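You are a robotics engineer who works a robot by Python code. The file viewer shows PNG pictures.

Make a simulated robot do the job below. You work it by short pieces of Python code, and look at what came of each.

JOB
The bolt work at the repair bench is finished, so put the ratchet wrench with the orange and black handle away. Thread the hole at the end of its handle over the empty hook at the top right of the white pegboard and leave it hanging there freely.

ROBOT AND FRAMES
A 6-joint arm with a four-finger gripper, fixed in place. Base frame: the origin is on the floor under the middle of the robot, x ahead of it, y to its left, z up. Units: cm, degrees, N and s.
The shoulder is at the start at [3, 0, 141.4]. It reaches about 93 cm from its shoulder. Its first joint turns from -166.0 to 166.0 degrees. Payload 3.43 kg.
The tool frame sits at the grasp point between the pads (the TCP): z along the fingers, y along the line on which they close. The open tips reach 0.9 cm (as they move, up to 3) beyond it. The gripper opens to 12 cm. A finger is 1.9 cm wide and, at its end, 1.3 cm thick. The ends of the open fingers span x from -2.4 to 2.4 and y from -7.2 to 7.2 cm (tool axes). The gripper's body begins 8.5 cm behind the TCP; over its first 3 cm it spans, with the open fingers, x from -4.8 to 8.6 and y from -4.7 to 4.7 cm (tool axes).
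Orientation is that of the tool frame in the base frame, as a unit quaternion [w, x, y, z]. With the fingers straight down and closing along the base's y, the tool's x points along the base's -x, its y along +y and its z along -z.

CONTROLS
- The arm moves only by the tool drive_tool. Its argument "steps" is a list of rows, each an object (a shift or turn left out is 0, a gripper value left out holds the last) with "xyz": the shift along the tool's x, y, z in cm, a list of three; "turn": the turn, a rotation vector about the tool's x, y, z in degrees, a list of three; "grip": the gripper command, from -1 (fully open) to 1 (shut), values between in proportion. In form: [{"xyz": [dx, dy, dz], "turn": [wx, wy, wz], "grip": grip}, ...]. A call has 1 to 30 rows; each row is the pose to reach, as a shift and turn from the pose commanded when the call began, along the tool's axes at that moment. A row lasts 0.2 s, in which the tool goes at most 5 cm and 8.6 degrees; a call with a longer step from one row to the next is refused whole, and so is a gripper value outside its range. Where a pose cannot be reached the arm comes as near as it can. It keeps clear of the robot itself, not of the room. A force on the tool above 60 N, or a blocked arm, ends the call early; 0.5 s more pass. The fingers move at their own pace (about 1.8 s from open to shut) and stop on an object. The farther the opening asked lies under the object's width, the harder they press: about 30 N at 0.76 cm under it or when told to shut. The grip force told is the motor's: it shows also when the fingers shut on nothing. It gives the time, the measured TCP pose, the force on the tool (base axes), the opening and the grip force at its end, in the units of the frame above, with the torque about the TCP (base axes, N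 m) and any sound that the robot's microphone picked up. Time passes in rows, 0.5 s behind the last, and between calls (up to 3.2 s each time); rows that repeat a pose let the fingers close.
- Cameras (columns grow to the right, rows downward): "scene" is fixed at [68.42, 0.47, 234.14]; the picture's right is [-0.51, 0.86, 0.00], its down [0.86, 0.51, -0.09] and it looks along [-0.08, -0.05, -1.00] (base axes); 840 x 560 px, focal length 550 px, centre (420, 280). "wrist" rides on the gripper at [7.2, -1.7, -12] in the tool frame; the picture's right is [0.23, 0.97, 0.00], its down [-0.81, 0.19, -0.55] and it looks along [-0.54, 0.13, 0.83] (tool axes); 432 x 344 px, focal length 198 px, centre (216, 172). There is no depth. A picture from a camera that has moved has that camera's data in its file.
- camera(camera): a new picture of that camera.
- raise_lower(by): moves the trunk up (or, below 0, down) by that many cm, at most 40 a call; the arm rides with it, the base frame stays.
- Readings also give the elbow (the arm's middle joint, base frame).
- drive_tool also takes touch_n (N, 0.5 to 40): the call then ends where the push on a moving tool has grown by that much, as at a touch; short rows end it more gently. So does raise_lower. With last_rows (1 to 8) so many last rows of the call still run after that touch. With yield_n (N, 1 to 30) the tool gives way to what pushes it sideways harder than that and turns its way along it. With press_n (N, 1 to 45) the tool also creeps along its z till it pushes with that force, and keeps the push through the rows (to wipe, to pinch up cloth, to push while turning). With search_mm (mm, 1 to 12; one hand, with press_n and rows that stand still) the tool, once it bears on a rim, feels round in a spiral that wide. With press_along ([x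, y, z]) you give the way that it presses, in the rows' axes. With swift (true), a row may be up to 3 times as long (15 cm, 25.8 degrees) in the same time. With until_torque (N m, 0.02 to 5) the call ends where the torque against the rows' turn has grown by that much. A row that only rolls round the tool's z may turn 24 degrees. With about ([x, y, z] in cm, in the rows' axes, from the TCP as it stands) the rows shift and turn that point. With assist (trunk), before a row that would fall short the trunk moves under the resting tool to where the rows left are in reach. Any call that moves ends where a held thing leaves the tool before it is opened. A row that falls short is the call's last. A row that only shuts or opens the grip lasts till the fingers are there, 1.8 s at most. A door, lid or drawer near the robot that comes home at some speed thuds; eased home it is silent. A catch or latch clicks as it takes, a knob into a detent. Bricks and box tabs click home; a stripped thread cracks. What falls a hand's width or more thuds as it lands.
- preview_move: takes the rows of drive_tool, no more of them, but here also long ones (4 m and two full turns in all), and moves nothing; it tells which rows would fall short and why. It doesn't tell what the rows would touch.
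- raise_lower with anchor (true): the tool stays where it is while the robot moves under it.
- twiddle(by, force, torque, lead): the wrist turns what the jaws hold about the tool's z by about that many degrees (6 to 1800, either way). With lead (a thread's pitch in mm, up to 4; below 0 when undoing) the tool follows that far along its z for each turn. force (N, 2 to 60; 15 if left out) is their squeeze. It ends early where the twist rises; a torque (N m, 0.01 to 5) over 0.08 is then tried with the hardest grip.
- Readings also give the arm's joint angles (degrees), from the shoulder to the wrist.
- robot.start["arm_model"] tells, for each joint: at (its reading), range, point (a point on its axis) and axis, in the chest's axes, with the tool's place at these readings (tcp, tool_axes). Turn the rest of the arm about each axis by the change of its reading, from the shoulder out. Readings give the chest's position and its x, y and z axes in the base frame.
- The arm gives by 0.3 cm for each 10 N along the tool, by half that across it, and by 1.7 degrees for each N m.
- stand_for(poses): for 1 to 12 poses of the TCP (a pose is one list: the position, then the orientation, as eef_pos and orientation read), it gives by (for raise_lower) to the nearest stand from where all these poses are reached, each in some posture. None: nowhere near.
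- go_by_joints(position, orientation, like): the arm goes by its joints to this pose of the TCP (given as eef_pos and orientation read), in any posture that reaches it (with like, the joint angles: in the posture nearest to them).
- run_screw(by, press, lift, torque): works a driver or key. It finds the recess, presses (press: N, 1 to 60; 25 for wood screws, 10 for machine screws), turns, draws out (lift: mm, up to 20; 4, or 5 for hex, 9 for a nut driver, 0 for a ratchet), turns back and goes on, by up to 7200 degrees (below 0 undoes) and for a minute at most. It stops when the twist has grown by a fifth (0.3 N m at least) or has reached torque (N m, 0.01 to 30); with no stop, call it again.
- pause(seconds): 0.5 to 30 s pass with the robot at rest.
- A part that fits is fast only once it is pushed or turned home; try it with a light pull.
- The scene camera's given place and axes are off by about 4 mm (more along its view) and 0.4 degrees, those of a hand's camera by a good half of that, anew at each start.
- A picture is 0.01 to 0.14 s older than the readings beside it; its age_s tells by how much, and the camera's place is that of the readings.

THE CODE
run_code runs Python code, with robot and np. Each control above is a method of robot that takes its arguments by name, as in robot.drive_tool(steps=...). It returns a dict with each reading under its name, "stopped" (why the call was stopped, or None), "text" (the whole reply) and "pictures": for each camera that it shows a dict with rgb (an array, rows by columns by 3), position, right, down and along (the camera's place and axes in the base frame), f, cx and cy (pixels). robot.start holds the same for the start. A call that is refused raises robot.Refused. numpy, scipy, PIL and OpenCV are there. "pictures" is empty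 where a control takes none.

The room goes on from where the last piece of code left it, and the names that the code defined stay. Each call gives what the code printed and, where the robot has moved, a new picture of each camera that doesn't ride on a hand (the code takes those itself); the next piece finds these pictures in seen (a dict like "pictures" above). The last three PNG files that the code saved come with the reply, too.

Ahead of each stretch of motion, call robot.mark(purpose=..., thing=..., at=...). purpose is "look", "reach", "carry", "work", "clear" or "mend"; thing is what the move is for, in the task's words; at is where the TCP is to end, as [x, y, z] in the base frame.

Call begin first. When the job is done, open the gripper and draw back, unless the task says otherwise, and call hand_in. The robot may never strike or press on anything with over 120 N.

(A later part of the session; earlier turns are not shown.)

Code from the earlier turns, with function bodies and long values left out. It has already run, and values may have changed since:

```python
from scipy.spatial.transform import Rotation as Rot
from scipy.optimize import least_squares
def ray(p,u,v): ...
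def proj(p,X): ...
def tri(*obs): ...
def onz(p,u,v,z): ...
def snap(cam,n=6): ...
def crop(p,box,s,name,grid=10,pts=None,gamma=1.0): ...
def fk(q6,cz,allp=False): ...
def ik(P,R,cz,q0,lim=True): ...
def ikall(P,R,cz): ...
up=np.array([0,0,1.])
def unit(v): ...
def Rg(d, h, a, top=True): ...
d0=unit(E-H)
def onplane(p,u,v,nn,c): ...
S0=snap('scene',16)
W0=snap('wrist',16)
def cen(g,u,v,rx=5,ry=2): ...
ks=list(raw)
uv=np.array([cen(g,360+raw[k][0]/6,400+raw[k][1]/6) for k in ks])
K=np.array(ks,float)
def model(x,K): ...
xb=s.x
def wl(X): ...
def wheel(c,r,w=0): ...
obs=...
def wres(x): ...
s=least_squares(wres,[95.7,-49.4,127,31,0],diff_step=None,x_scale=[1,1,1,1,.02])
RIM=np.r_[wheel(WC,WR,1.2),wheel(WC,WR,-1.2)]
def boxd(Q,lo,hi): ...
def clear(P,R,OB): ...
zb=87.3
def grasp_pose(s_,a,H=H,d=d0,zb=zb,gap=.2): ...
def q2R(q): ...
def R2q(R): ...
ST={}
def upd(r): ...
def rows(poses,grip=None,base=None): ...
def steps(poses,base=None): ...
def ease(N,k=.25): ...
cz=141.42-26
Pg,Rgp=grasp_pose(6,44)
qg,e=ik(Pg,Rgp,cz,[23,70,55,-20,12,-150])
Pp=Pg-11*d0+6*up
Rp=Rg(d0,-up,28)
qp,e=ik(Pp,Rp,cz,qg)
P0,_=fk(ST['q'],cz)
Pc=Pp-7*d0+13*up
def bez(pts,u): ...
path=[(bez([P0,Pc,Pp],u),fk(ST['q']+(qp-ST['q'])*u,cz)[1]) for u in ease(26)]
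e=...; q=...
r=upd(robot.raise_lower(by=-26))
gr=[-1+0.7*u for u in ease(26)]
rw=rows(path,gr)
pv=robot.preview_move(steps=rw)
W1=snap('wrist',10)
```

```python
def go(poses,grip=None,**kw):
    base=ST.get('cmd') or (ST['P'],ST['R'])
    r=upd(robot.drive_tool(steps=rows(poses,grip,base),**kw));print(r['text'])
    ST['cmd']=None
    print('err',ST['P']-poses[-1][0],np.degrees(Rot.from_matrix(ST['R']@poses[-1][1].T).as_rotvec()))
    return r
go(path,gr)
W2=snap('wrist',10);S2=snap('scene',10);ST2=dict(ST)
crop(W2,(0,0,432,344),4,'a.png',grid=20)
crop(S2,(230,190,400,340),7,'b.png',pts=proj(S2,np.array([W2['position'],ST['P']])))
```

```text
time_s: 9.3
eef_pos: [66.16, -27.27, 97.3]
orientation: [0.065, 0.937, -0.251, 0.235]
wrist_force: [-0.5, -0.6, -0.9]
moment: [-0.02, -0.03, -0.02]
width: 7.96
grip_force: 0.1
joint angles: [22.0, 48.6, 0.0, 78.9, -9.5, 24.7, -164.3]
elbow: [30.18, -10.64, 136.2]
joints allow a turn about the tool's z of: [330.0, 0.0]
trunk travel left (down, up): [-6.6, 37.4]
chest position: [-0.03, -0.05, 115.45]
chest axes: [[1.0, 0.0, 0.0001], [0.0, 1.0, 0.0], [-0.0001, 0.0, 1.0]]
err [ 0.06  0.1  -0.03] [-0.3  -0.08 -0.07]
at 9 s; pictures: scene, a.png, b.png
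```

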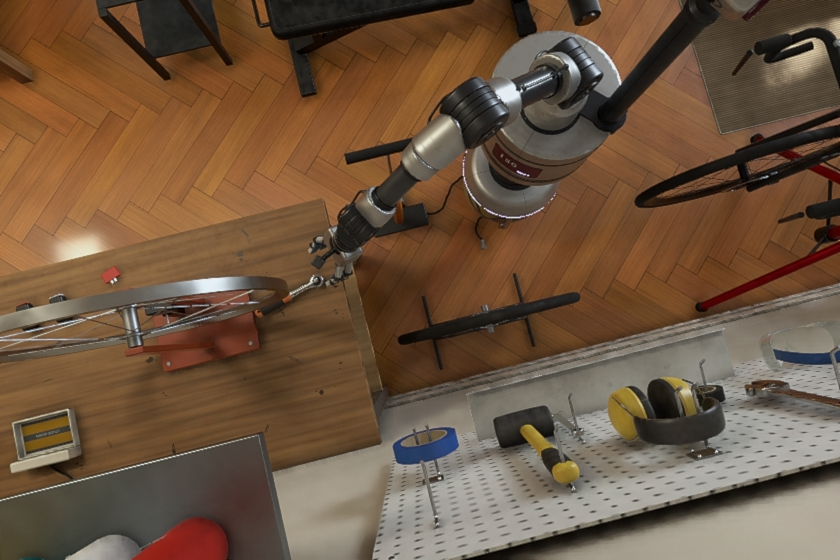

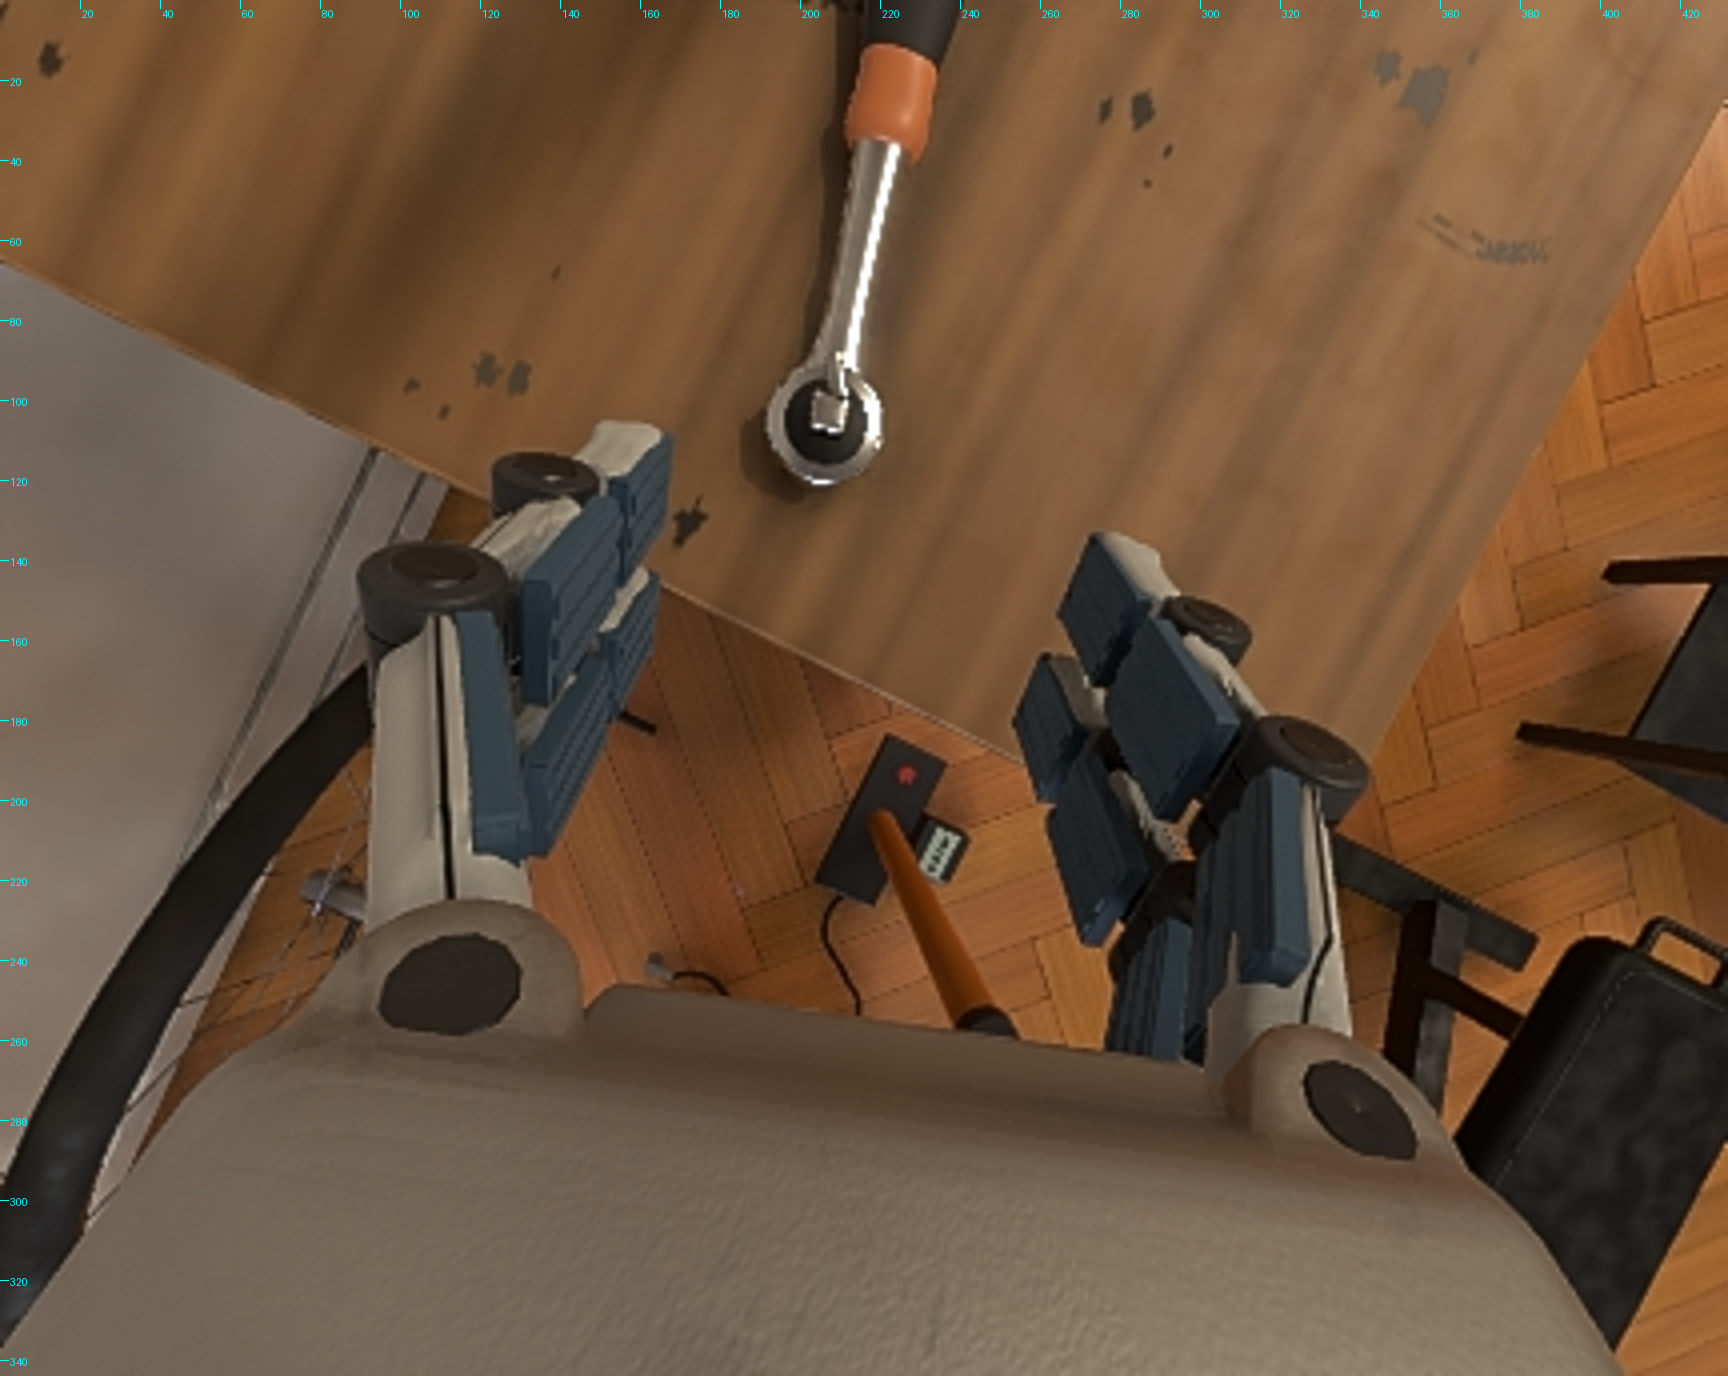

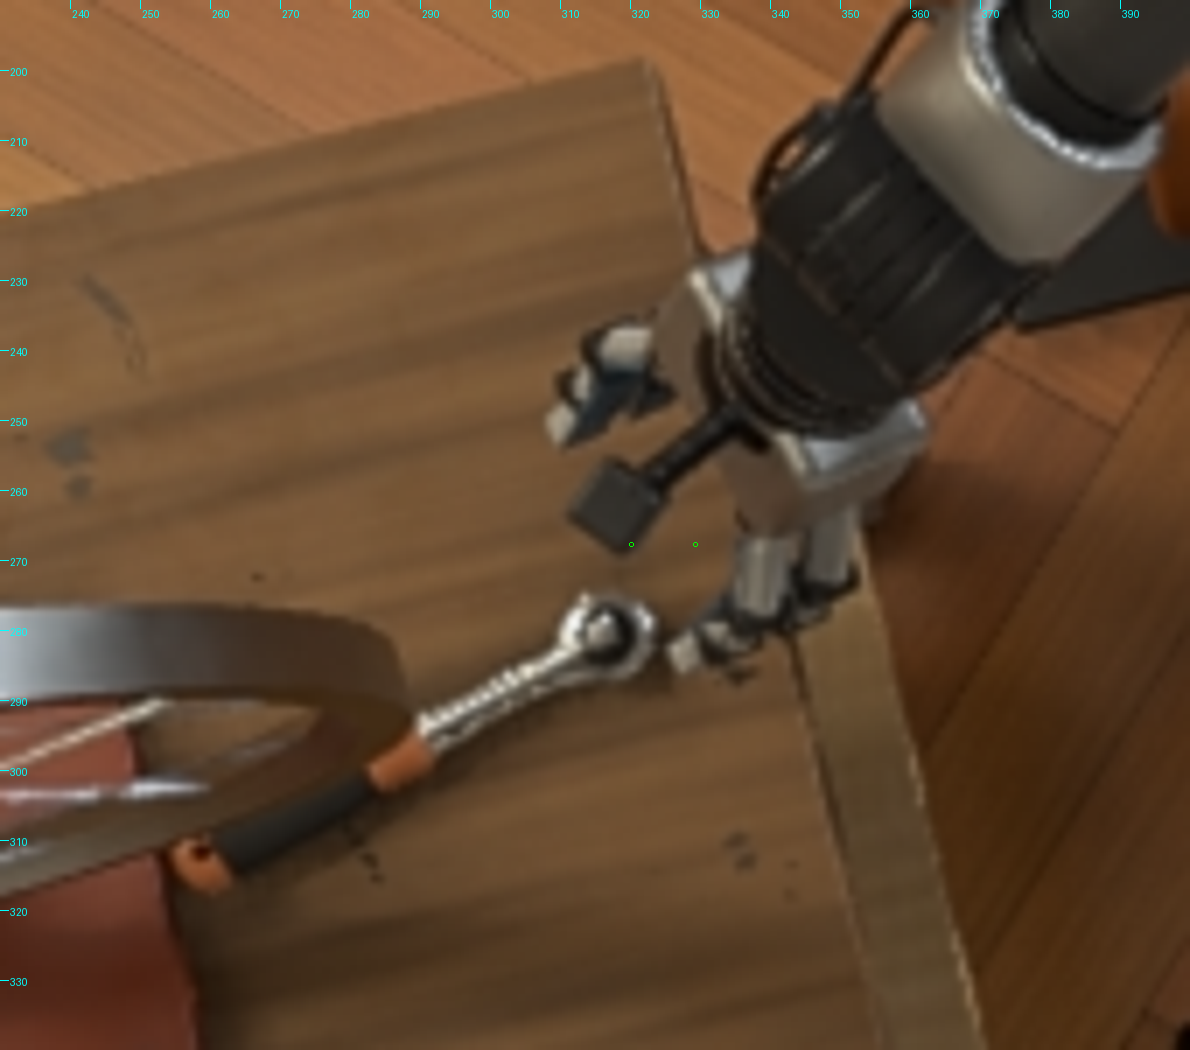

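```python
def gray(p): return p['rgb'].astype(float).mean(2)
def c_(p,u,v,r=2): return cen(gray(p),u,v,r,r)
PICS={'S':S0,'W0':W0,'W1':W1,'W2':W2}
F={'spot1':{'S':c_(S0,335.5,286,3),'W0':c_(W0,180.5,130.8),'W1':c_(W1,170.3,156),'W2':c_(W2,172.2,130.5,7)},
'spot2':{'S':c_(S0,321.3,392,3),'W0':c_(W0,194.3,176.3),'W1':c_(W1,189.3,208,1)},
'spot3':{'S':c_(S0,340.3,362.7),'W0':c_(W0,197.5,163.3),'W1':c_(W1,193.3,193.3),'W2':c_(W2,12.5,15,6)},
'dot':{'S':c_(S0,266.8,272.3)},
'dotA':{'W0':c_(W0,144.3,137.3,1),'W2':c_(W2,285.5,27,5)},
'basecorner':{'S':(260.7,347.8),'W0':(159.3,167.8),'W1':(145.8,199.3)},
'c1':{'S':(322.5,198.5),'W0':(151.7,83.2),'W1':(128.5,98)},
'c2':{'S':(381.5,443),'W0':(226.8,186.8),'W1':(229,219)},
'head':{'S':(316.6,280.4),'W0':(169.7,132.4),'W1':(156.7,158.3),'W2':(206.3,105.3)},
'pumpred':{'S':(381.4,223.6),'W0':(561/3,142/3),'W1':(182.4,47.8),'W2':(226.5,193.6)},
'g1':{'S':c_(S0,239.5,253.5,4),'W2':(356.2,22.5)},
'g2':{'S':c_(S0,241.2,259.6,2),'W2':(346.8,16.7)},
'g3':{'S':(335.2,310),'W2':(129.7,94.3)},
'g4':{'S':(336.5,312.7),'W2':(121.8,92.6)},
}
F.pop('dot');F.pop('dotA')
for k,o in F.items(): print(k,tri(*[(PICS[c],*uv_) for c,uv_ in o.items()]))
crop(W2,(140,0,300,200),7,'a.png')
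crop(W0,(220,190,320,275),12,'b.png')
```

```text
spot1 (array([ 69.88, -24.72,  87.04]), [0.71, 0.19, 0.33, 0.75])
spot2 (array([ 95.16, -13.42,  86.97]), [0.39, 0.22, 0.31])
spot3 (array([ 86.21, -13.08,  87.23]), [0.41, 0.46, 0.44, 0.26])
basecorner (array([ 93.4 , -33.11,  87.75]), [0.5, 0.11, 0.39])
c1 (array([ 50.88, -39.98,  87.63]), [0.74, 0.57, 0.17])
c2 (array([98.4,  6.7, 86.4]), [0.15, 0.25, 0.21])
head (array([ 71.11, -29.54,  88.51]), [0.79, 0.1, 0.39, 0.81])
pumpred (array([ 38.31, -36.58,   2.49]), [1.41, 0.45, 0.19, 0.96])
g1 (array([ 75.81, -51.9 ,  86.09]), [0.88, 0.88])
g2 (array([ 76.98, -50.79,  86.06]), [0.73, 0.73])
g3 (array([ 74.91, -21.81,  89.32]), [0.18, 0.18])
g4 (array([ 75.32, -21.14,  89.28]), [0.15, 0.15])
at 9 s; pictures: a.png, b.png
```

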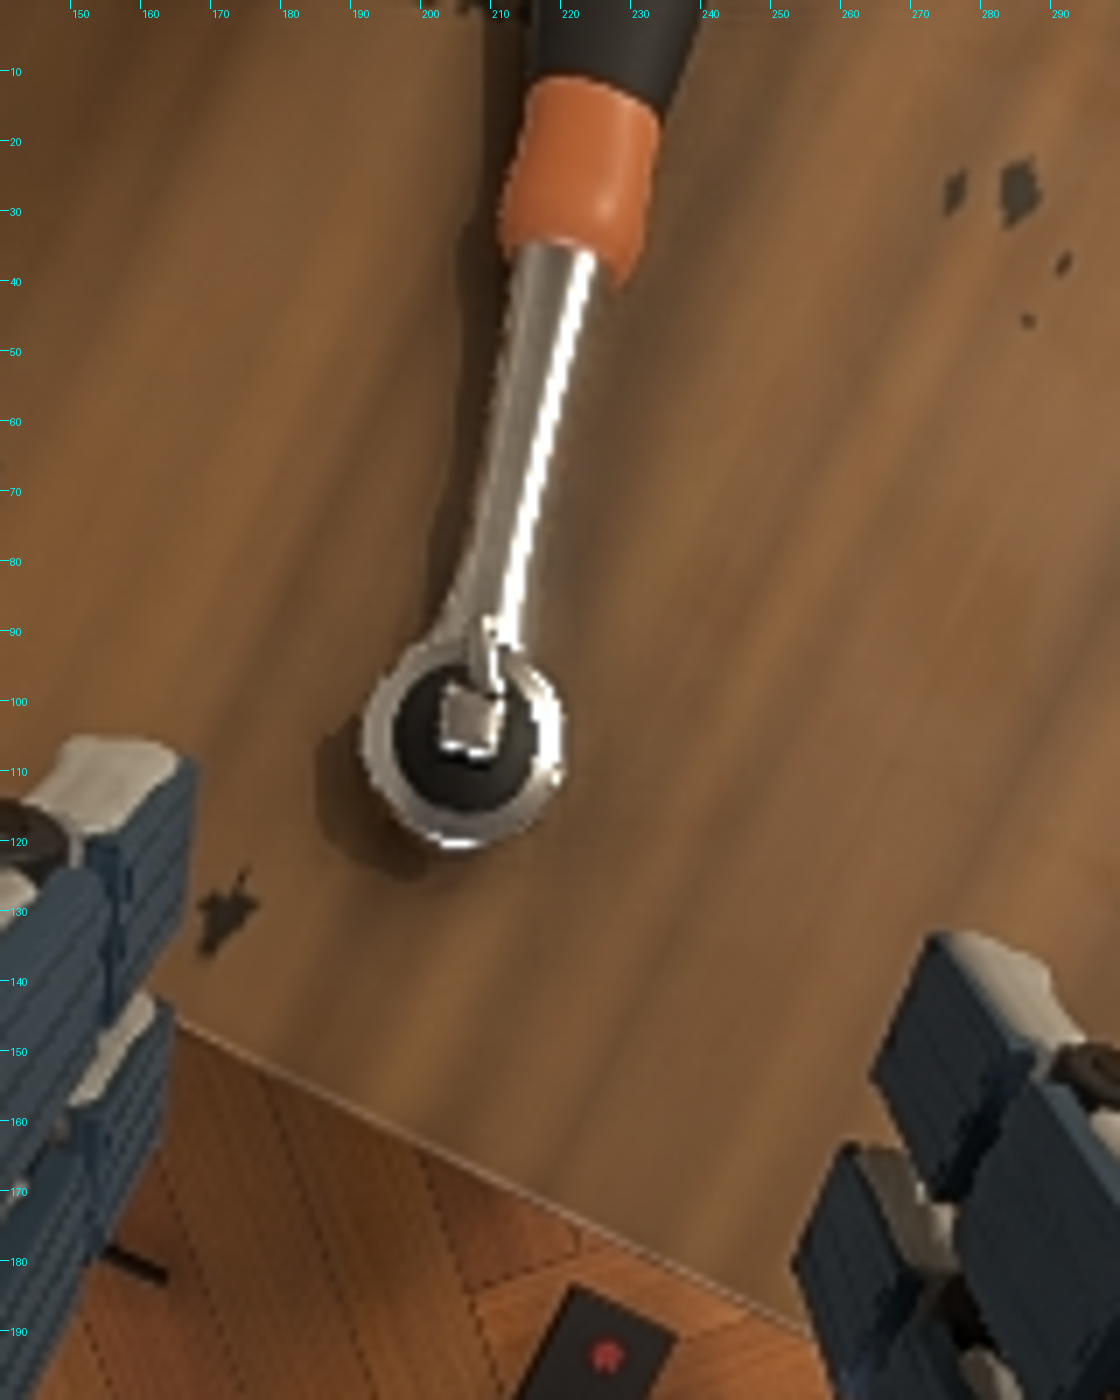

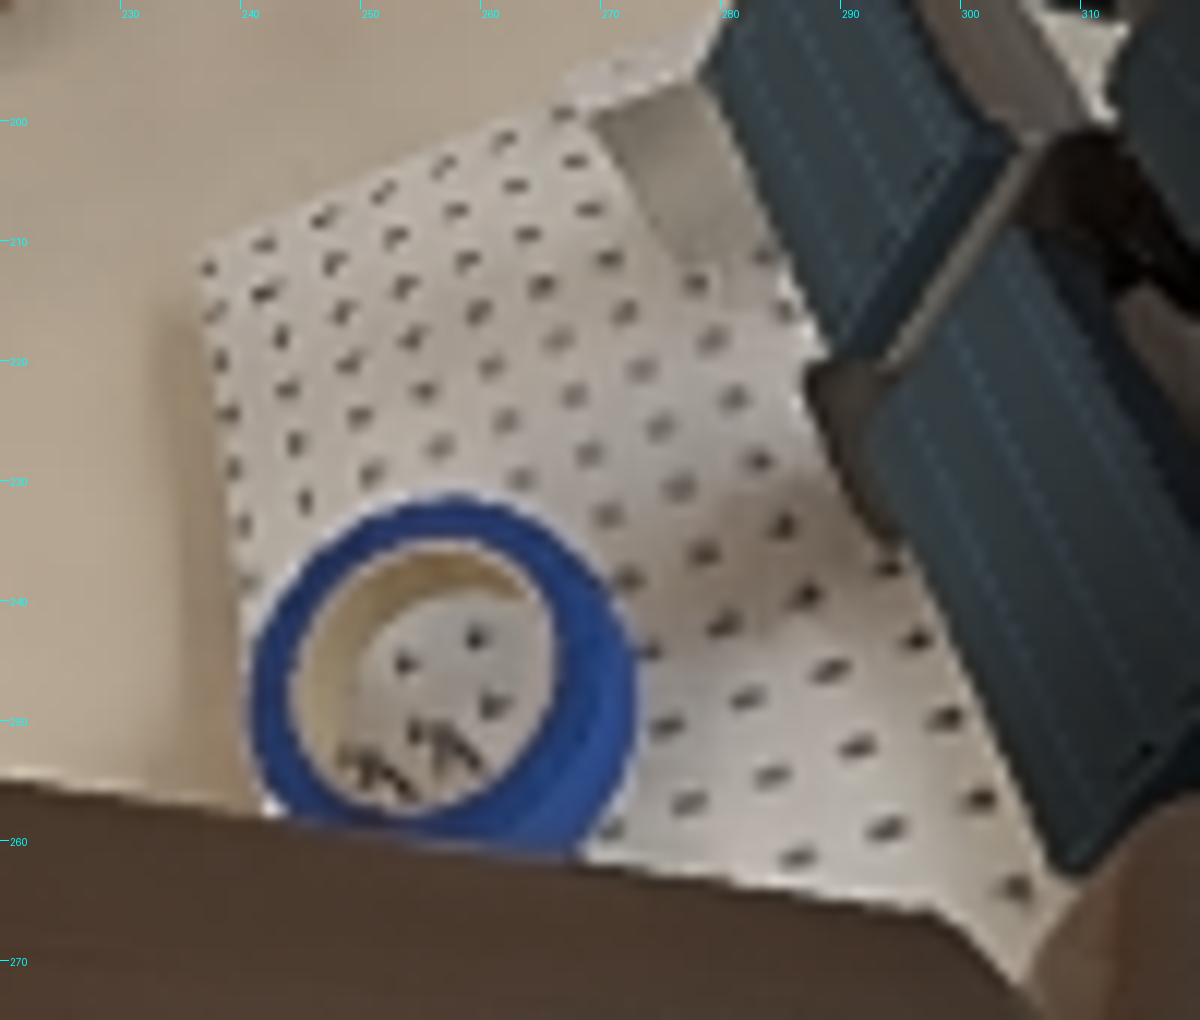

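```python
def corr(p,x):
    C=np.c_[p['right'],p['down'],p['along']];C2=C@Rot.from_rotvec(np.radians(x[3:6])).as_matrix()
    q=dict(p);q['position']=p['position']+C@x[:3];q['right'],q['down'],q['along']=C2.T;return q
GR={}
keep=[i for i,k in enumerate(ks) if k!=(4,0)]
extra=[(i,j) for i in range(12,17) for j in(0,1,2,3)]+[(i,j) for i in range(17,24) for j in(2,3)]+[(i,j) for i in range(21,27) for j in(-3,-2,-1)]+[(i,j) for i in (5,6,7) for j in range(-11,-1)]
gS=gray(S0);ex=np.array(extra,float);exuv=np.array([cen(gS,*p_,4,1) for p_ in proj(S0,model(xb,ex))])
GR['S']=(np.r_[K[keep],ex],np.r_[uv[keep],exuv])
kw=np.array([(i,j) for i in range(0,6) for j in range(-19,-14)]+[(i,j) for i in(5,6,7) for j in range(-14,-8)]+[(i,j) for i in range(20,24) for j in(-16,-15,-14)],float)
g0=gray(W0);pw=proj(W0,model(xb,kw));uw=np.array([cen(g0,*p_,2,1) for p_ in pw]);ok=np.isfinite(uw).all(1);GR['W0']=(kw[ok],uw[ok]);print(np.abs(uw-pw).max())
bench=['spot1','spot2','spot3','g1','g2','g3','g4']
names=list(F);X0=np.array([tri(*[(PICS[c],*uv_) for c,uv_ in F[k].items()])[0] for k in names])
# finger tip inner corners (x sign, y sign)
FT=[(ST2,W2,2.4,-3.98,(168,109)),(ST2,W2,2.4,3.98,(272.7,133.3)),(ST2,W2,.5,3.98,(264.2,153.5)),(ST2,W2,-.5,3.98,(260.2,163.5)),(ST2,W2,-2.4,3.98,(253,180.8)),(ST2,W2,-.5,-3.98,(165,144.5))]
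def ba(x,show=False):
    cs,cw,b,z,zt=x[:6],x[6:12],x[12:16],x[16],x[17];X=x[18:].reshape(-1,3)
    C={k:corr(p,cs if k[0]=='S' else cw) for k,p in PICS.items()};r=[]
    for k,Xk in zip(names,X):
        for c,uv_ in F[k].items():
            e=proj(C[c],Xk)-uv_;r+=list(e/(.8 if k in('c1','c2') else .4))
            if show: print(k,c,e,end='; ')
        if k in bench: r.append((Xk[2]-z)/.03)
    for c,(Kk,U) in GR.items():
        e=proj(C[c],model(b,Kk))-U;r+=list(e.ravel()/.6)
        if show: print('\ngrid',c,np.abs(e).mean(0))
    for st,p,fx,fy,uv_ in FT:
        e=proj(corr(p,cw),st['P']+st['R']@[fx,fy,zt])-uv_;r+=list(e/1.5)
        if show: print('ft',e)
    r+=list(cs/[.3,.3,.5,.3,.3,.3])+list(cw/[.17,.17,.25,.17,.17,.17])
    return np.array(r)
s=least_squares(ba,np.r_[np.zeros(12),xb,87,2.3,X0.ravel()],loss='soft_l1');ba(s.x,True)
cov=np.linalg.inv(s.jac.T@s.jac);print(s.x[:18]);print(np.sqrt(np.diag(cov))[:18]);print(dict(zip(names,s.x[18:].reshape(-1,3))))
cs,cw,xb1,zb=s.x[:6],s.x[6:12],s.x[12:16],s.x[16]
W2c=corr(W2,cw);Sc=corr(S0,cs)
print(proj(Sc,W2c['position']))
for z in(zb+.8,zb+1.1):
    print([onz(W2c,*u_,z) for u_ in((206.1,106.5),(212.3,75),(219.5,38),(224.8,15))],onz(Sc,258.9,313,z))
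print('neck w',np.linalg.norm(onz(W2c,210.8,52,zb+.9)-onz(W2c,222.5,54.5,zb+.9)),'collar w',np.linalg.norm(onz(W2c,211.5,30,zb+1)-onz(W2c,232,35,zb+1)))
```

```text
Traceback (most recent call last):
  File "code14", line 8, in <module>
    gS=gray(S0);ex=np.array(extra,float);exuv=np.array([cen(gS,*p_,4,1) for p_ in proj(S0,model(xb,ex))])
                                                        ~~~^^^^^^^^^^^^
  File "code5", line 6, in cen
    x0,y0=int(u),int(v);P=g[y0-ry:y0+ry+1,x0-rx:x0+rx+1];w=np.clip(np.percentile(P,80)-P-6,0,None)
                                                                   ~~~~~~~~~~~~~^^^^^^
IndexError: index -1 is out of bounds for axis 0 with size 0
at 9 s; pictures: none, as the robot has not moved
```

```python
def gridobs(p,xb_,kk,rx,ry,pc=None,tol=2.5):
    g=gray(p);Ko=[];U=[]
    for k,p_ in zip(kk,proj(pc or p,model(xb_,np.array(kk,float)))):
        if not(rx+3<p_[0]<g.shape[1]-rx-3 and ry+3<p_[1]<g.shape[0]-ry-3): continue
        try:
            with np.errstate(all='ignore'): u_=np.array(cen(g,*p_,rx,ry))
        except Exception: continue
        if np.isfinite(u_).all() and np.abs(u_-p_).max()<tol: Ko.append(k);U.append(u_)
    return np.array(Ko,float),np.array(U)
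ex,exuv=gridobs(S0,xb,extra,4,1)
GR['S']=(np.r_[K[keep],ex],np.r_[uv[keep],exuv])
GR['W0']=gridobs(W0,xb,[(i,j) for i in range(0,6) for j in range(-19,-14)]+[(i,j) for i in(5,6,7) for j in range(-14,-8)]+[(i,j) for i in range(20,24) for j in(-16,-15,-14)],2,1)
print([len(v[0]) for v in GR.values()])
bench=['spot1','spot2','spot3','g1','g2','g3','g4']
names=list(F);X0=np.array([tri(*[(PICS[c],*uv_) for c,uv_ in F[k].items()])[0] for k in names])
FT=[(ST2,W2,2.4,-3.98,(168,109)),(ST2,W2,2.4,3.98,(272.7,133.3)),(ST2,W2,.5,3.98,(264.2,153.5)),(ST2,W2,-.5,3.98,(260.2,163.5)),(ST2,W2,-2.4,3.98,(253,180.8)),(ST2,W2,-.5,-3.98,(165,144.5))]
def ba(x,show=False):
    cs,cw,b,z,zt=x[:6],x[6:12],x[12:16],x[16],x[17];X=x[18:].reshape(-1,3)
    C={k:corr(p,cs if k[0]=='S' else cw) for k,p in PICS.items()};r=[]
    for k,Xk in zip(names,X):
        for c,uv_ in F[k].items():
            e=proj(C[c],Xk)-uv_;r+=list(e/(.8 if k in('c1','c2') else .4))
            if show: print(k,c,e,end='; ')
        if k in bench: r.append((Xk[2]-z)/.03)
    for c,(Kk,U) in GR.items():
        e=proj(C[c],model(b,Kk))-U;r+=list(e.ravel()/.6)
        if show: print('\ngrid',c,np.abs(e).mean(0))
    for st,p,fx,fy,uv_ in FT:
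        e=proj(corr(p,cw),st['P']+st['R']@[fx,fy,zt])-uv_;r+=list(e/1.5)
        if show: print('ft',e)
    r+=list(cs/[.3,.3,.5,.3,.3,.3])+list(cw/[.17,.17,.25,.17,.17,.17])
    return np.array(r)
s=least_squares(ba,np.r_[np.zeros(12),xb,87,2.3,X0.ravel()]);s=least_squares(ba,s.x,loss='soft_l1',f_scale=2);ba(s.x,True)
cov=np.linalg.inv(s.jac.T@s.jac);print(s.x[:18]);print(np.sqrt(np.diag(cov))[:18]);print(dict(zip(names,s.x[18:].reshape(-1,3))))
BAx=s.x.copy()
cs,cw,xb1,zb=s.x[:6],s.x[6:12],s.x[12:16],s.x[16]
W2c=corr(W2,cw);Sc=corr(S0,cs)
print(proj(Sc,W2c['position']))
for z in(zb+.8,zb+1.1):
    print([onz(W2c,*u_,z) for u_ in((206.1,106.5),(212.3,75),(219.5,38),(224.8,15))],onz(Sc,258.9,313,z))
print('neck w',np.linalg.norm(onz(W2c,210.8,52,zb+.9)-onz(W2c,222.5,54.5,zb+.9)),'collar w',np.linalg.norm(onz(W2c,211.5,30,zb+1)-onz(W2c,232,35,zb+1)))
```

```text
[126, 60]
spot1 S [0.33 0.19]; spot1 W0 [-0.01  0.03]; spot1 W1 [0.08 0.31]; spot1 W2 [0.22 0.01]; spot2 S [ 0.04 -0.08]; spot2 W0 [ 0.06 -0.06]; spot2 W1 [-0.07  0.3 ]; spot3 S [ 0.26 -0.42]; spot3 W0 [-0.11 -0.95]; spot3 W1 [-0.11  0.05]; spot3 W2 [-0.11 -0.21]; basecorner S [-0.02 -0.02]; basecorner W0 [0.19 0.14]; basecorner W1 [-0.12 -0.1 ]; c1 S [0.27 0.03]; c1 W0 [-1.29  0.16]; c1 W1 [ 0.46 -0.02]; c2 S [-0.22 -0.01]; c2 W0 [ 0.19 -0.29]; c2 W1 [0.24 0.13]; head S [0.14 0.64]; head W0 [ 0.11 -0.05]; head W1 [0.02 0.43]; head W2 [0.3  0.16]; pumpred S [-0.24  0.11]; pumpred W0 [ 0.07 -0.62]; pumpred W1 [-0.02  0.28]; pumpred W2 [-0.13  0.18]; g1 S [-0.54  0.42]; g1 W2 [-0.02  0.27]; g2 S [-0.11 -0.47]; g2 W2 [-0.19 -0.09]; g3 S [ 0.05 -0.02]; g3 W2 [ 0.01 -0.02]; g4 S [0.34 0.14]; g4 W2 [ 0.13 -0.07]; 
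grid S [0.42 0.11]

grid W0 [0.27 0.09]
ft [-0.95 -1.29]
ft [-0.18 -1.06]
ft [-0.71  0.29]
ft [-1.02  0.57]
ft [-1.27  1.05]
ft [-1.57 -0.38]
[ -0.15   0.47   0.34  -0.35   0.11  -0.21  -0.05   0.08   0.01  -0.16
   0.12  -0.06  94.32   9.97 162.12   0.78  86.12   2.11]
[0.1  0.12 0.19 0.04 0.04 0.15 0.05 0.11 0.17 0.08 0.06 0.12 0.1  0.09
 0.2  0.   0.21 0.21]
{'spot1': array([ 70.58, -24.43,  86.12]), 'spot2': array([ 96.35, -12.94,  86.11]), 'spot3': array([ 87.1 , -12.63,  86.11]), 'basecorner': array([ 94.66, -32.85,  86.71]), 'c1': array([ 51.84, -40.32,  85.51]), 'c2': array([99.59,  7.47, 85.44]), 'head': array([ 71.92, -29.35,  87.45]), 'pumpred': array([ 38.84, -36.08,   2.95]), 'g1': array([ 76.4 , -51.3 ,  86.12]), 'g2': array([ 77.44, -50.19,  86.12]), 'g3': array([ 76.  , -21.25,  86.12]), 'g4': array([ 76.43, -20.49,  86.12])}
[320.02 261.93]
[array([ 71.92, -29.32,  86.92]), array([ 75.13, -31.18,  86.92]), array([ 78.81, -33.29,  86.92]), array([ 81.02, -34.66,  86.92])] [ 87.11 -38.14  86.92]
[array([ 71.86, -29.28,  87.22]), array([ 75.04, -31.11,  87.22]), array([ 78.67, -33.2 ,  87.22]), array([ 80.85, -34.55,  87.22])] [ 87.07 -38.06  87.22]
neck w 1.3893537122887563 collar w 2.4195103915939975
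at 9 s; pictures: none, as the robot has not moved
```

```python
n=np.array([np.cos(xb1[3]),np.sin(xb1[3]),0]);tt=np.cross(up,n);cb=xb1[:3]@n;B=np.c_[n,tt,up]
W0c=corr(W0,cw);W1c=corr(W1,cw)
obs2=[({id(S0):Sc,id(W0):W0c}[id(p)],u,v,sd) for p,u,v,sd in obs if (u,v)!=(60,306)]+[(W1c,138.8,218,1),(W1c,120,199,-1)]
def wres(x):
    th=np.radians(np.arange(0,360,.25));r=[]
    t2=Rot.from_rotvec(up*x[4]).apply(tt);n2=np.cross(t2,up)
    for p,u,v,sd in obs2:
        U=proj(p,x[:3]+sd*x[5]*n2+x[3]*(np.cos(th)[:,None]*t2+np.sin(th)[:,None]*up))
        i=np.linalg.norm(U-[u,v],axis=1).argmin();tg=unit(U[(i+1)%len(U)]-U[i-1]);e=U[i]-[u,v];r.append(tg[0]*e[1]-tg[1]*e[0])
    return r
s=least_squares(wres,[96.5,-49,126,30.5,0,1.15]);print(s.x,np.round(s.fun,1))
WC=s.x[:3];WR=s.x[3];RIM=np.r_[wheel(WC,WR,1.2),wheel(WC,WR,-1.2)]
H=np.array([71.88,-29.3,zb+.9]);d0=unit([15.2,-8.8,0]);cz=ST['cz']
for a in(36,38,40,42,44):
    P,R=grasp_pose(5.5,a,H,d0,zb,.2);print(a,P,clear(P,R,RIM),ik(P,R,cz,qg))
```

```text
[ 96.67 -48.6  125.04  30.56   0.     0.91] [ 1.5  0.1 -1.  -0.4 -0.2  0.2  0.  -0.8 -0.1 -0.2 -0.3  1.2 -0.3 -0.6
 -0.4  0.3 -1.1 -0.6  0.8  0.1 -0.6  1.   0.3]
36 [ 76.79 -32.15  90.15] [8.57 2.38 3.95 5.46] (array([  22.13,   74.97,   40.75,   -9.68,   28.89, -165.06]), np.float64(1.06041597695746e-11))
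38 [ 76.68 -32.08  90.16] [8.95 2.87 4.4  6.  ] (array([  22.03,   73.14,   45.63,  -12.23,   23.99, -162.44]), np.float64(4.2994947166923864e-14))
40 [ 76.56 -32.01  90.16] [9.34 3.33 4.9  6.54] (array([  21.93,   71.71,   49.75,  -15.83,   19.51, -158.78]), np.float64(2.361043235796377e-11))
42 [ 76.45 -31.94  90.15] [9.74 3.74 5.43 7.05] (array([  21.83,   70.57,   53.34,  -21.22,   15.38, -153.33]), np.float64(2.133997066947853e-14))
44 [ 76.33 -31.88  90.14] [10.08  4.18  5.99  7.57] (array([  21.73,   69.67,   56.52,  -30.  ,   11.64, -144.49]), np.float64(4.0465091441312515e-12))
at 9 s; pictures: none, as the robot has not moved
```

```python
def slerp(R0,R1,u): return R0@Rot.from_rotvec(u*Rot.from_matrix(R0.T@R1).as_rotvec()).as_matrix()
A=41
Pg,Rgp=grasp_pose(5.5,A,H,d0,zb,.2)
Ph=Pg+1.3*up-.2*d0
path=[(bez([ST['P'],Pg+3.6*up-2.5*d0,Ph],u),slerp(ST['R'],Rgp,min(1,u*1.25))) for u in ease(10,.35)]
q=ST['q']
for P,R in path:
    q,e=ik(P,R,cz,q);C=P+R@[-2.4,0,3];print(P,clear(P,R,RIM),q.round(),round((C-H)@d0,1),round(C[2]-zb,1))
assert min(clear(P,R,RIM)[2] for P,R in path)>4
robot.mark(purpose='reach',thing='ratchet wrench',at=Pg.tolist())
go(path,[-.3+.8*u for u in ease(10,.35)])
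W3=snap('wrist',10);S3=snap('scene',10);ST3=dict(ST)
W3c=corr(W3,cw)
crop(W3,(100,0,340,220),6,'a.png',pts=proj(W3c,np.array([H+s_*d0 for s_ in(0,3,5.5,7.85,17.5)]+[ST['P']+ST['R']@[fx,fy*ST['r']['width']/2,3] for fx in(-2.4,2.4) for fy in(-1,1)])))
crop(S3,(230,190,400,340),7,'b.png')
```

```text
[ 66.64 -27.47  97.09] [12.87  6.96  8.78 10.33] [  22.   50.   77.  -10.   25. -164.] -6.1 7.2
[ 67.93 -28.02  96.52] [12.09  6.16  8.01  9.52] [  22.   52.   75.  -10.   24. -163.] -4.6 6.6
[ 69.64 -28.76  95.71] [11.13  5.19  6.97  8.59] [  22.   55.   71.  -12.   23. -162.] -2.7 5.8
[ 71.33 -29.49  94.87] [10.3   4.41  6.12  7.72] [  22.   58.   67.  -13.   22. -161.] -0.7 4.9
[ 72.79 -30.15  94.07] [9.7  3.77 5.56 7.13] [  22.   61.   64.  -15.   20. -160.] 1.1 4.1
[ 74.04 -30.72  93.31] [9.3  3.38 5.15 6.8 ] [  22.   63.   61.  -17.   18. -158.] 2.6 3.4
[ 75.07 -31.21  92.59] [9.11 3.24 5.08 6.61] [  22.   65.   59.  -20.   16. -155.] 3.8 2.6
[ 75.8  -31.59  91.99] [8.94 2.99 4.77 6.41] [  22.   67.   56.  -19.   17. -155.] 4.7 2.0
[ 76.21 -31.81  91.59] [8.85 2.89 4.65 6.21] [  22.   69.   54.  -18.   17. -156.] 5.2 1.6
[ 76.33 -31.88  91.45] [8.83 2.88 4.64 6.16] [  22.   69.   53.  -18.   18. -157.] 5.3 1.5
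time_s: 11.7
eef_pos: [76.37, -31.86, 91.5]
orientation: [0.087, 0.906, -0.244, 0.336]
wrist_force: [0.5, -0.4, -0.2]
moment: [-0.05, 0.01, 0.02]
width: 3.12
grip_force: 0.1
joint angles: [21.9, 69.2, 0.0, 52.9, -16.9, 18.2, -157.5]
elbow: [34.98, -12.78, 124.24]
joints allow a turn about the tool's z of: [330.0, -10.0]
trunk travel left (down, up): [-6.6, 37.4]
chest position: [-0.01, -0.05, 115.45]
chest axes: [[1.0, 0.0, -0.0001], [0.0, 1.0, 0.0], [0.0001, 0.0, 1.0]]
err [0.04 0.02 0.05] [0.51 0.17 0.06]
at 12 s; pictures: scene, a.png, b.png
```

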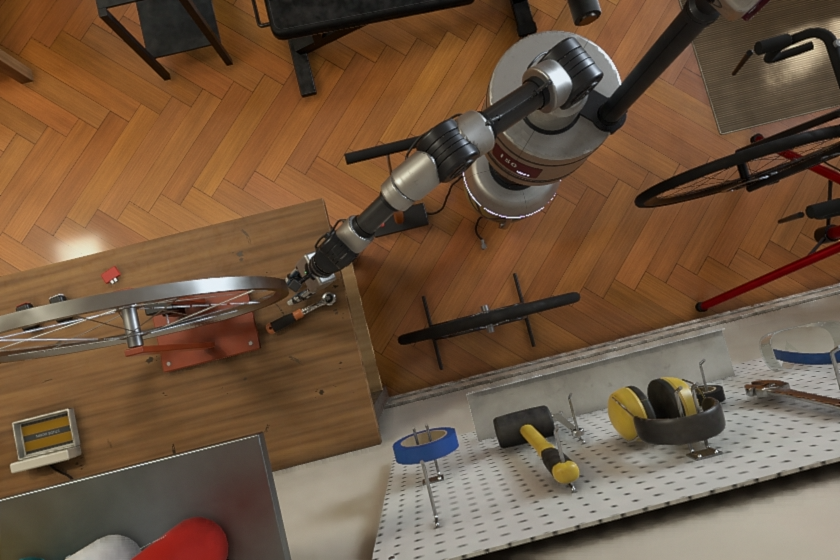

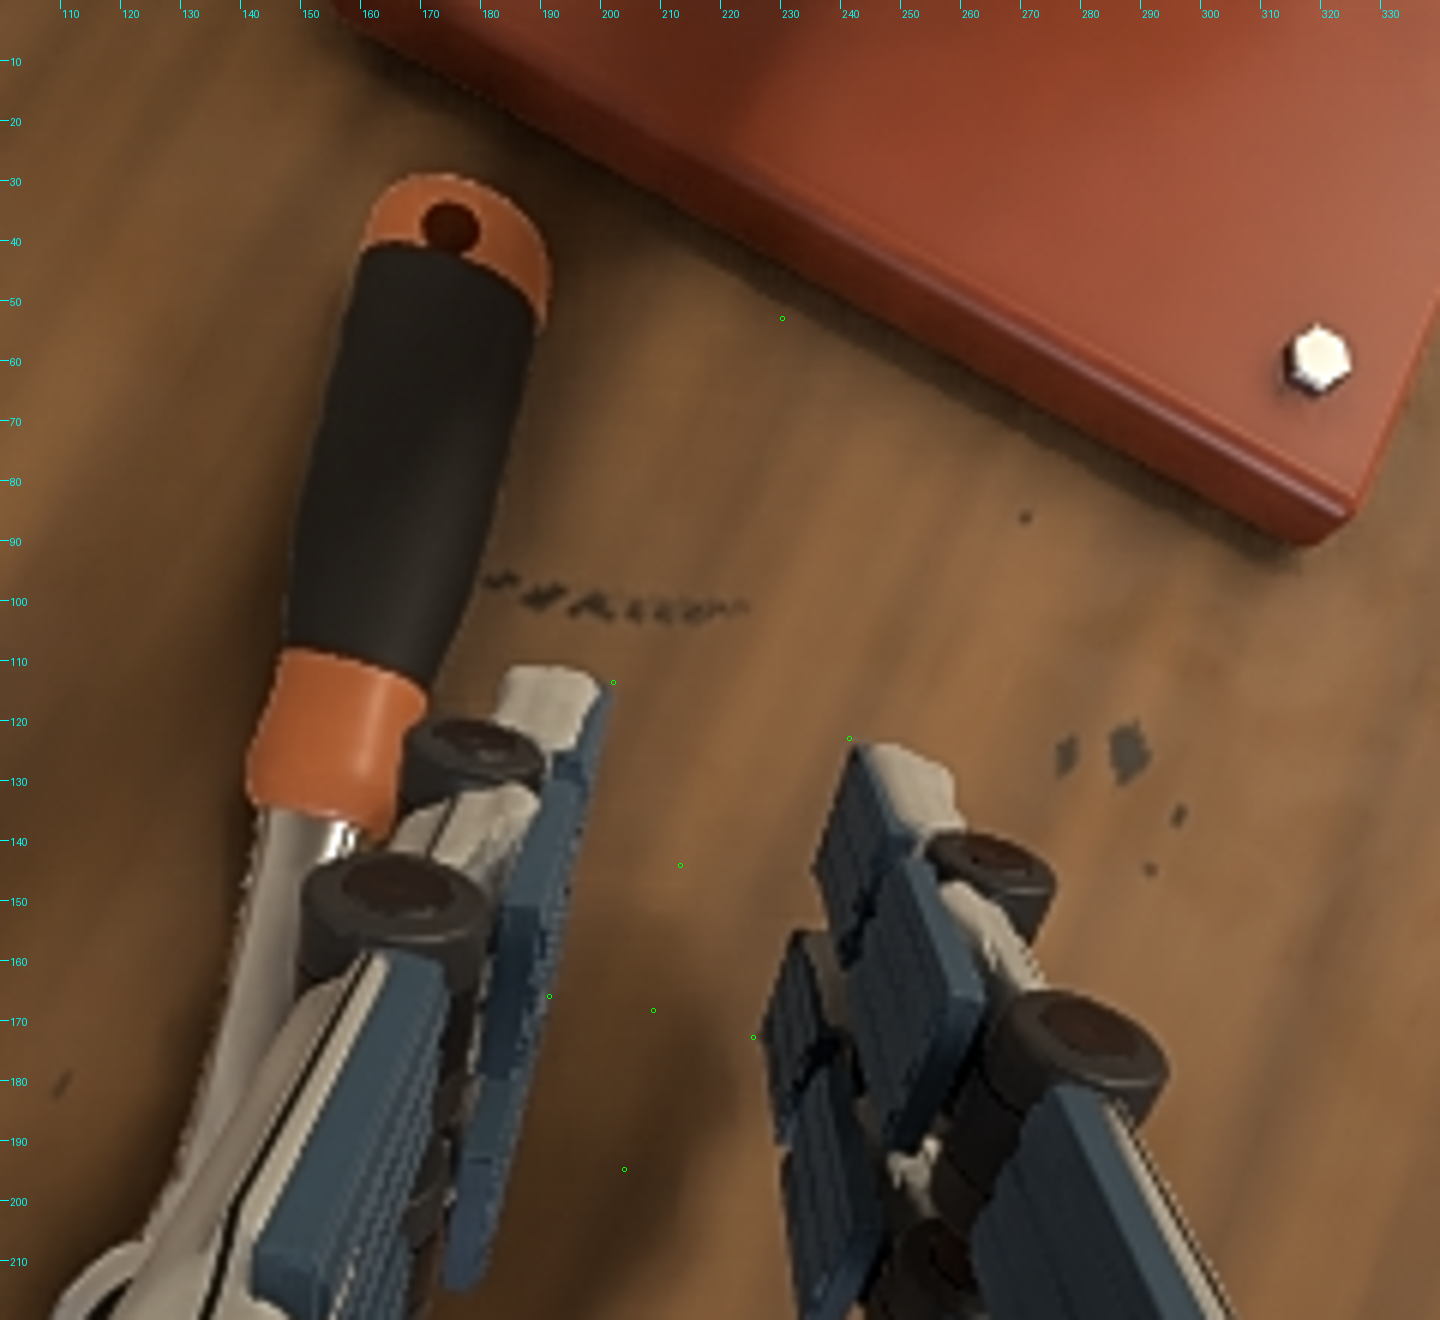

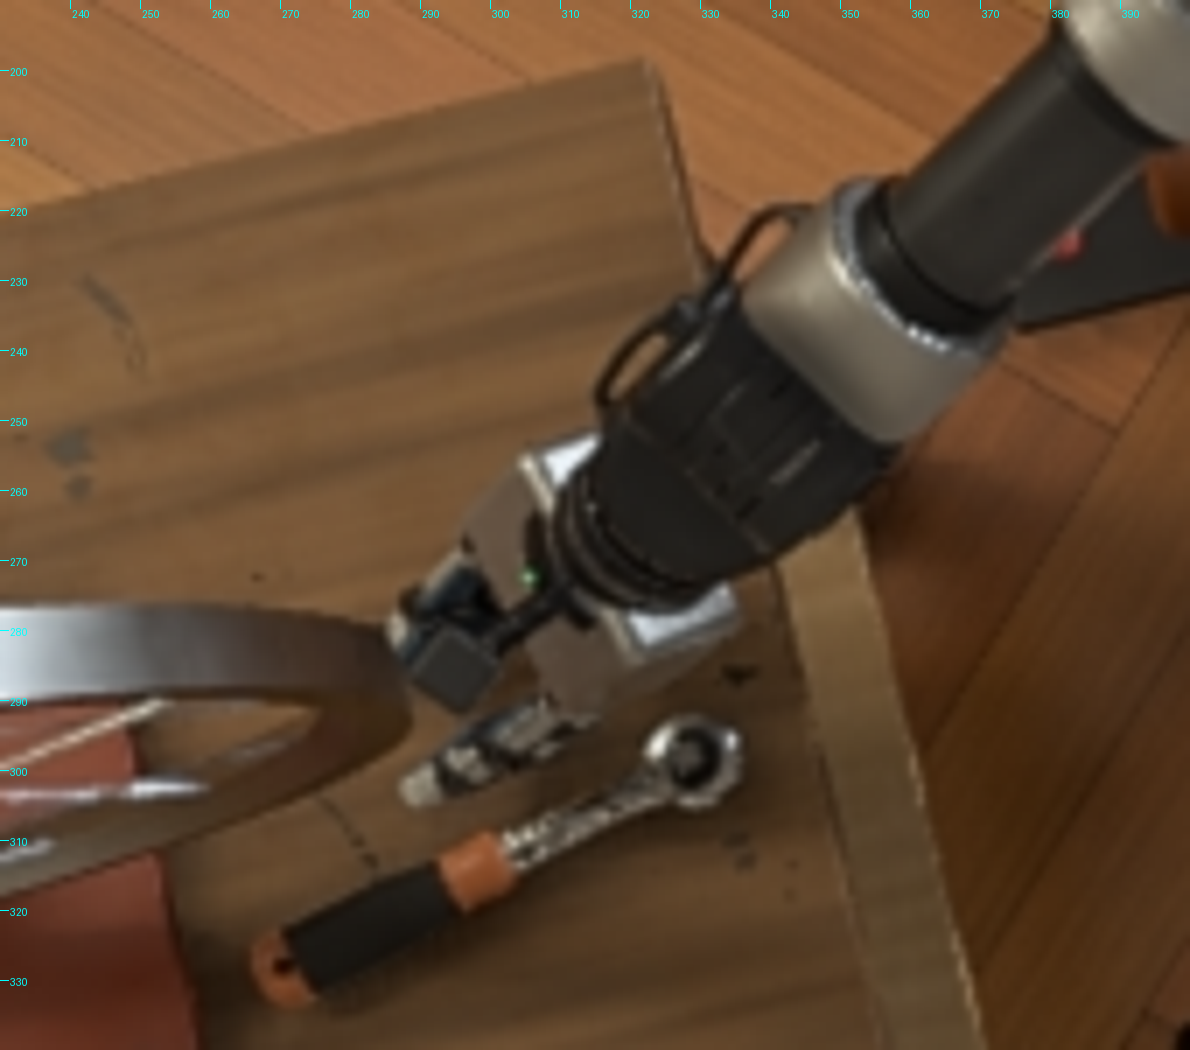

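```python
W3b=snap('wrist',10);print(np.abs(W3b['rgb'].astype(float)-W3['rgb']).mean())
PICS['W3']=W3
F['dA']={'W2':c_(W2,285.5,27,5),'W3':c_(W3,288.2,125,6)}
F['dB']={'W2':c_(W2,276.3,27.3,3),'W3':c_(W3,277.8,125.6,4)}
F['dC']={'W2':c_(W2,291.8,37.5,2),'W3':c_(W3,296.4,136,2)}
F['dD']={'W2':c_(W2,286.8,45.8,2),'W3':c_(W3,291.8,145,2)}
F['dE']={'W2':c_(W2,139.2,68,2),'W3':c_(W3,110.3,180.7,3)}
bench+=['dA','dB','dC','dD','dE']
names=list(F);X0=np.array([tri(*[(PICS[c],*uv_) for c,uv_ in F[k].items()])[0] for k in names]);print(X0[-5:])
s=least_squares(ba,np.r_[BAx[:18],X0.ravel()]);s=least_squares(ba,s.x,loss='soft_l1',f_scale=2);ba(s.x,True)
cov=np.linalg.inv(s.jac.T@s.jac);print(s.x[:18]);print(np.sqrt(np.diag(cov))[:18])
BAx=s.x.copy();cs,cw,xb1,zb=s.x[:6],s.x[6:12],s.x[12:16],s.x[16]
W3c=corr(W3,cw);Sc=corr(S0,cs)
for z in(zb+1,zb+1.3):
    print([onz(W3c,*u_,z) for u_ in((176.3,45),(165,90),(154.5,130),(150.8,141))],onz(Sc,329,298.7,z),onz(Sc,302.6,313,z),onz(Sc,270.8,328.2,z))
print('hole top',tri((W3c,175,37.9),(Sc,270.3,327.7)))
crop(W3b,(0,0,432,344),4,'a.png',grid=20)
crop(W3b,(130,20,210,150),10,'b.png',gamma=.7)
```

```text
3.82705282802182
[[ 78.47 -42.1   85.83]
 [ 78.82 -40.99  85.74]
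 [ 77.14 -42.66  85.72]
 [ 76.38 -41.74  85.73]
 [ 78.64 -23.35  86.07]]
spot1 S [0.4  0.19]; spot1 W0 [ 0.03 -0.01]; spot1 W1 [0.07 0.22]; spot1 W2 [ 0.23 -0.04]; spot2 S [ 0.02 -0.04]; spot2 W0 [ 0.1 -0.1]; spot2 W1 [-0.09  0.21]; spot3 S [ 0.29 -0.19]; spot3 W0 [-0.03 -0.91]; spot3 W1 [-0.07  0.04]; spot3 W2 [-0.04 -0.19]; basecorner S [-0.04 -0.03]; basecorner W0 [0.24 0.16]; basecorner W1 [-0.11 -0.11]; c1 S [0.29 0.04]; c1 W0 [-1.28  0.17]; c1 W1 [ 0.42 -0.04]; c2 S [-0.23 -0.01]; c2 W0 [ 0.24 -0.29]; c2 W1 [0.22 0.13]; head S [0.16 0.58]; head W0 [ 0.12 -0.07]; head W1 [-0.04  0.39]; head W2 [0.27 0.13]; pumpred S [-0.22  0.02]; pumpred W0 [ 0.13 -0.58]; pumpred W1 [-0.    0.33]; pumpred W2 [-0.14  0.1 ]; g1 S [-0.79  0.23]; g1 W2 [-0.12  0.26]; g2 S [-0.34 -0.64]; g2 W2 [-0.31 -0.06]; g3 S [0.11 0.05]; g3 W2 [ 0.05 -0.03]; g4 S [0.41 0.22]; g4 W2 [ 0.17 -0.07]; dA W2 [-0.27 -0.02]; dA W3 [ 0.24 -0.01]; dB W2 [-0.31 -0.13]; dB W3 [0.27 0.1 ]; dC W2 [-0.31 -0.15]; dC W3 [0.28 0.11]; dD W2 [-0.29 -0.18]; dD W3 [0.26 0.14]; dE W2 [ 0.15 -0.04]; dE W3 [-0.11  0.03]; 
grid S [0.42 0.1 ]

grid W0 [0.27 0.09]
ft [-0.37 -1.09]
ft [-0.42 -0.65]
ft [-0.95  0.52]
ft [-1.26  0.71]
ft [-1.53  1.07]
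ft [-1.15 -0.46]
[ -0.09   0.44   0.35  -0.34   0.07  -0.46  -0.07   0.04  -0.03  -0.16
   0.17  -0.26  94.22  10.1  162.1    0.79  86.02   2.18]
[0.09 0.11 0.14 0.04 0.03 0.13 0.05 0.08 0.12 0.07 0.06 0.1  0.09 0.08
 0.15 0.   0.17 0.16]
[array([ 89.12, -33.05,  87.02]), array([ 85.01, -30.58,  87.02]), array([ 81.6 , -28.49,  87.02]), array([ 80.71, -27.87,  87.02])] [ 74.32 -24.1   87.02] [ 81.19 -28.09  87.02] [ 88.96 -33.15  87.02]
[array([ 88.89, -32.99,  87.32]), array([ 84.85, -30.56,  87.32]), array([ 81.49, -28.5 ,  87.32]), array([ 80.62, -27.89,  87.32])] [ 74.31 -24.05  87.32] [ 81.16 -28.03  87.32] [ 88.92 -33.08  87.32]
hole top (array([ 88.72, -32.93,  88.44]), [0.07, 0.07])
at 12 s; pictures: a.png, b.png
```

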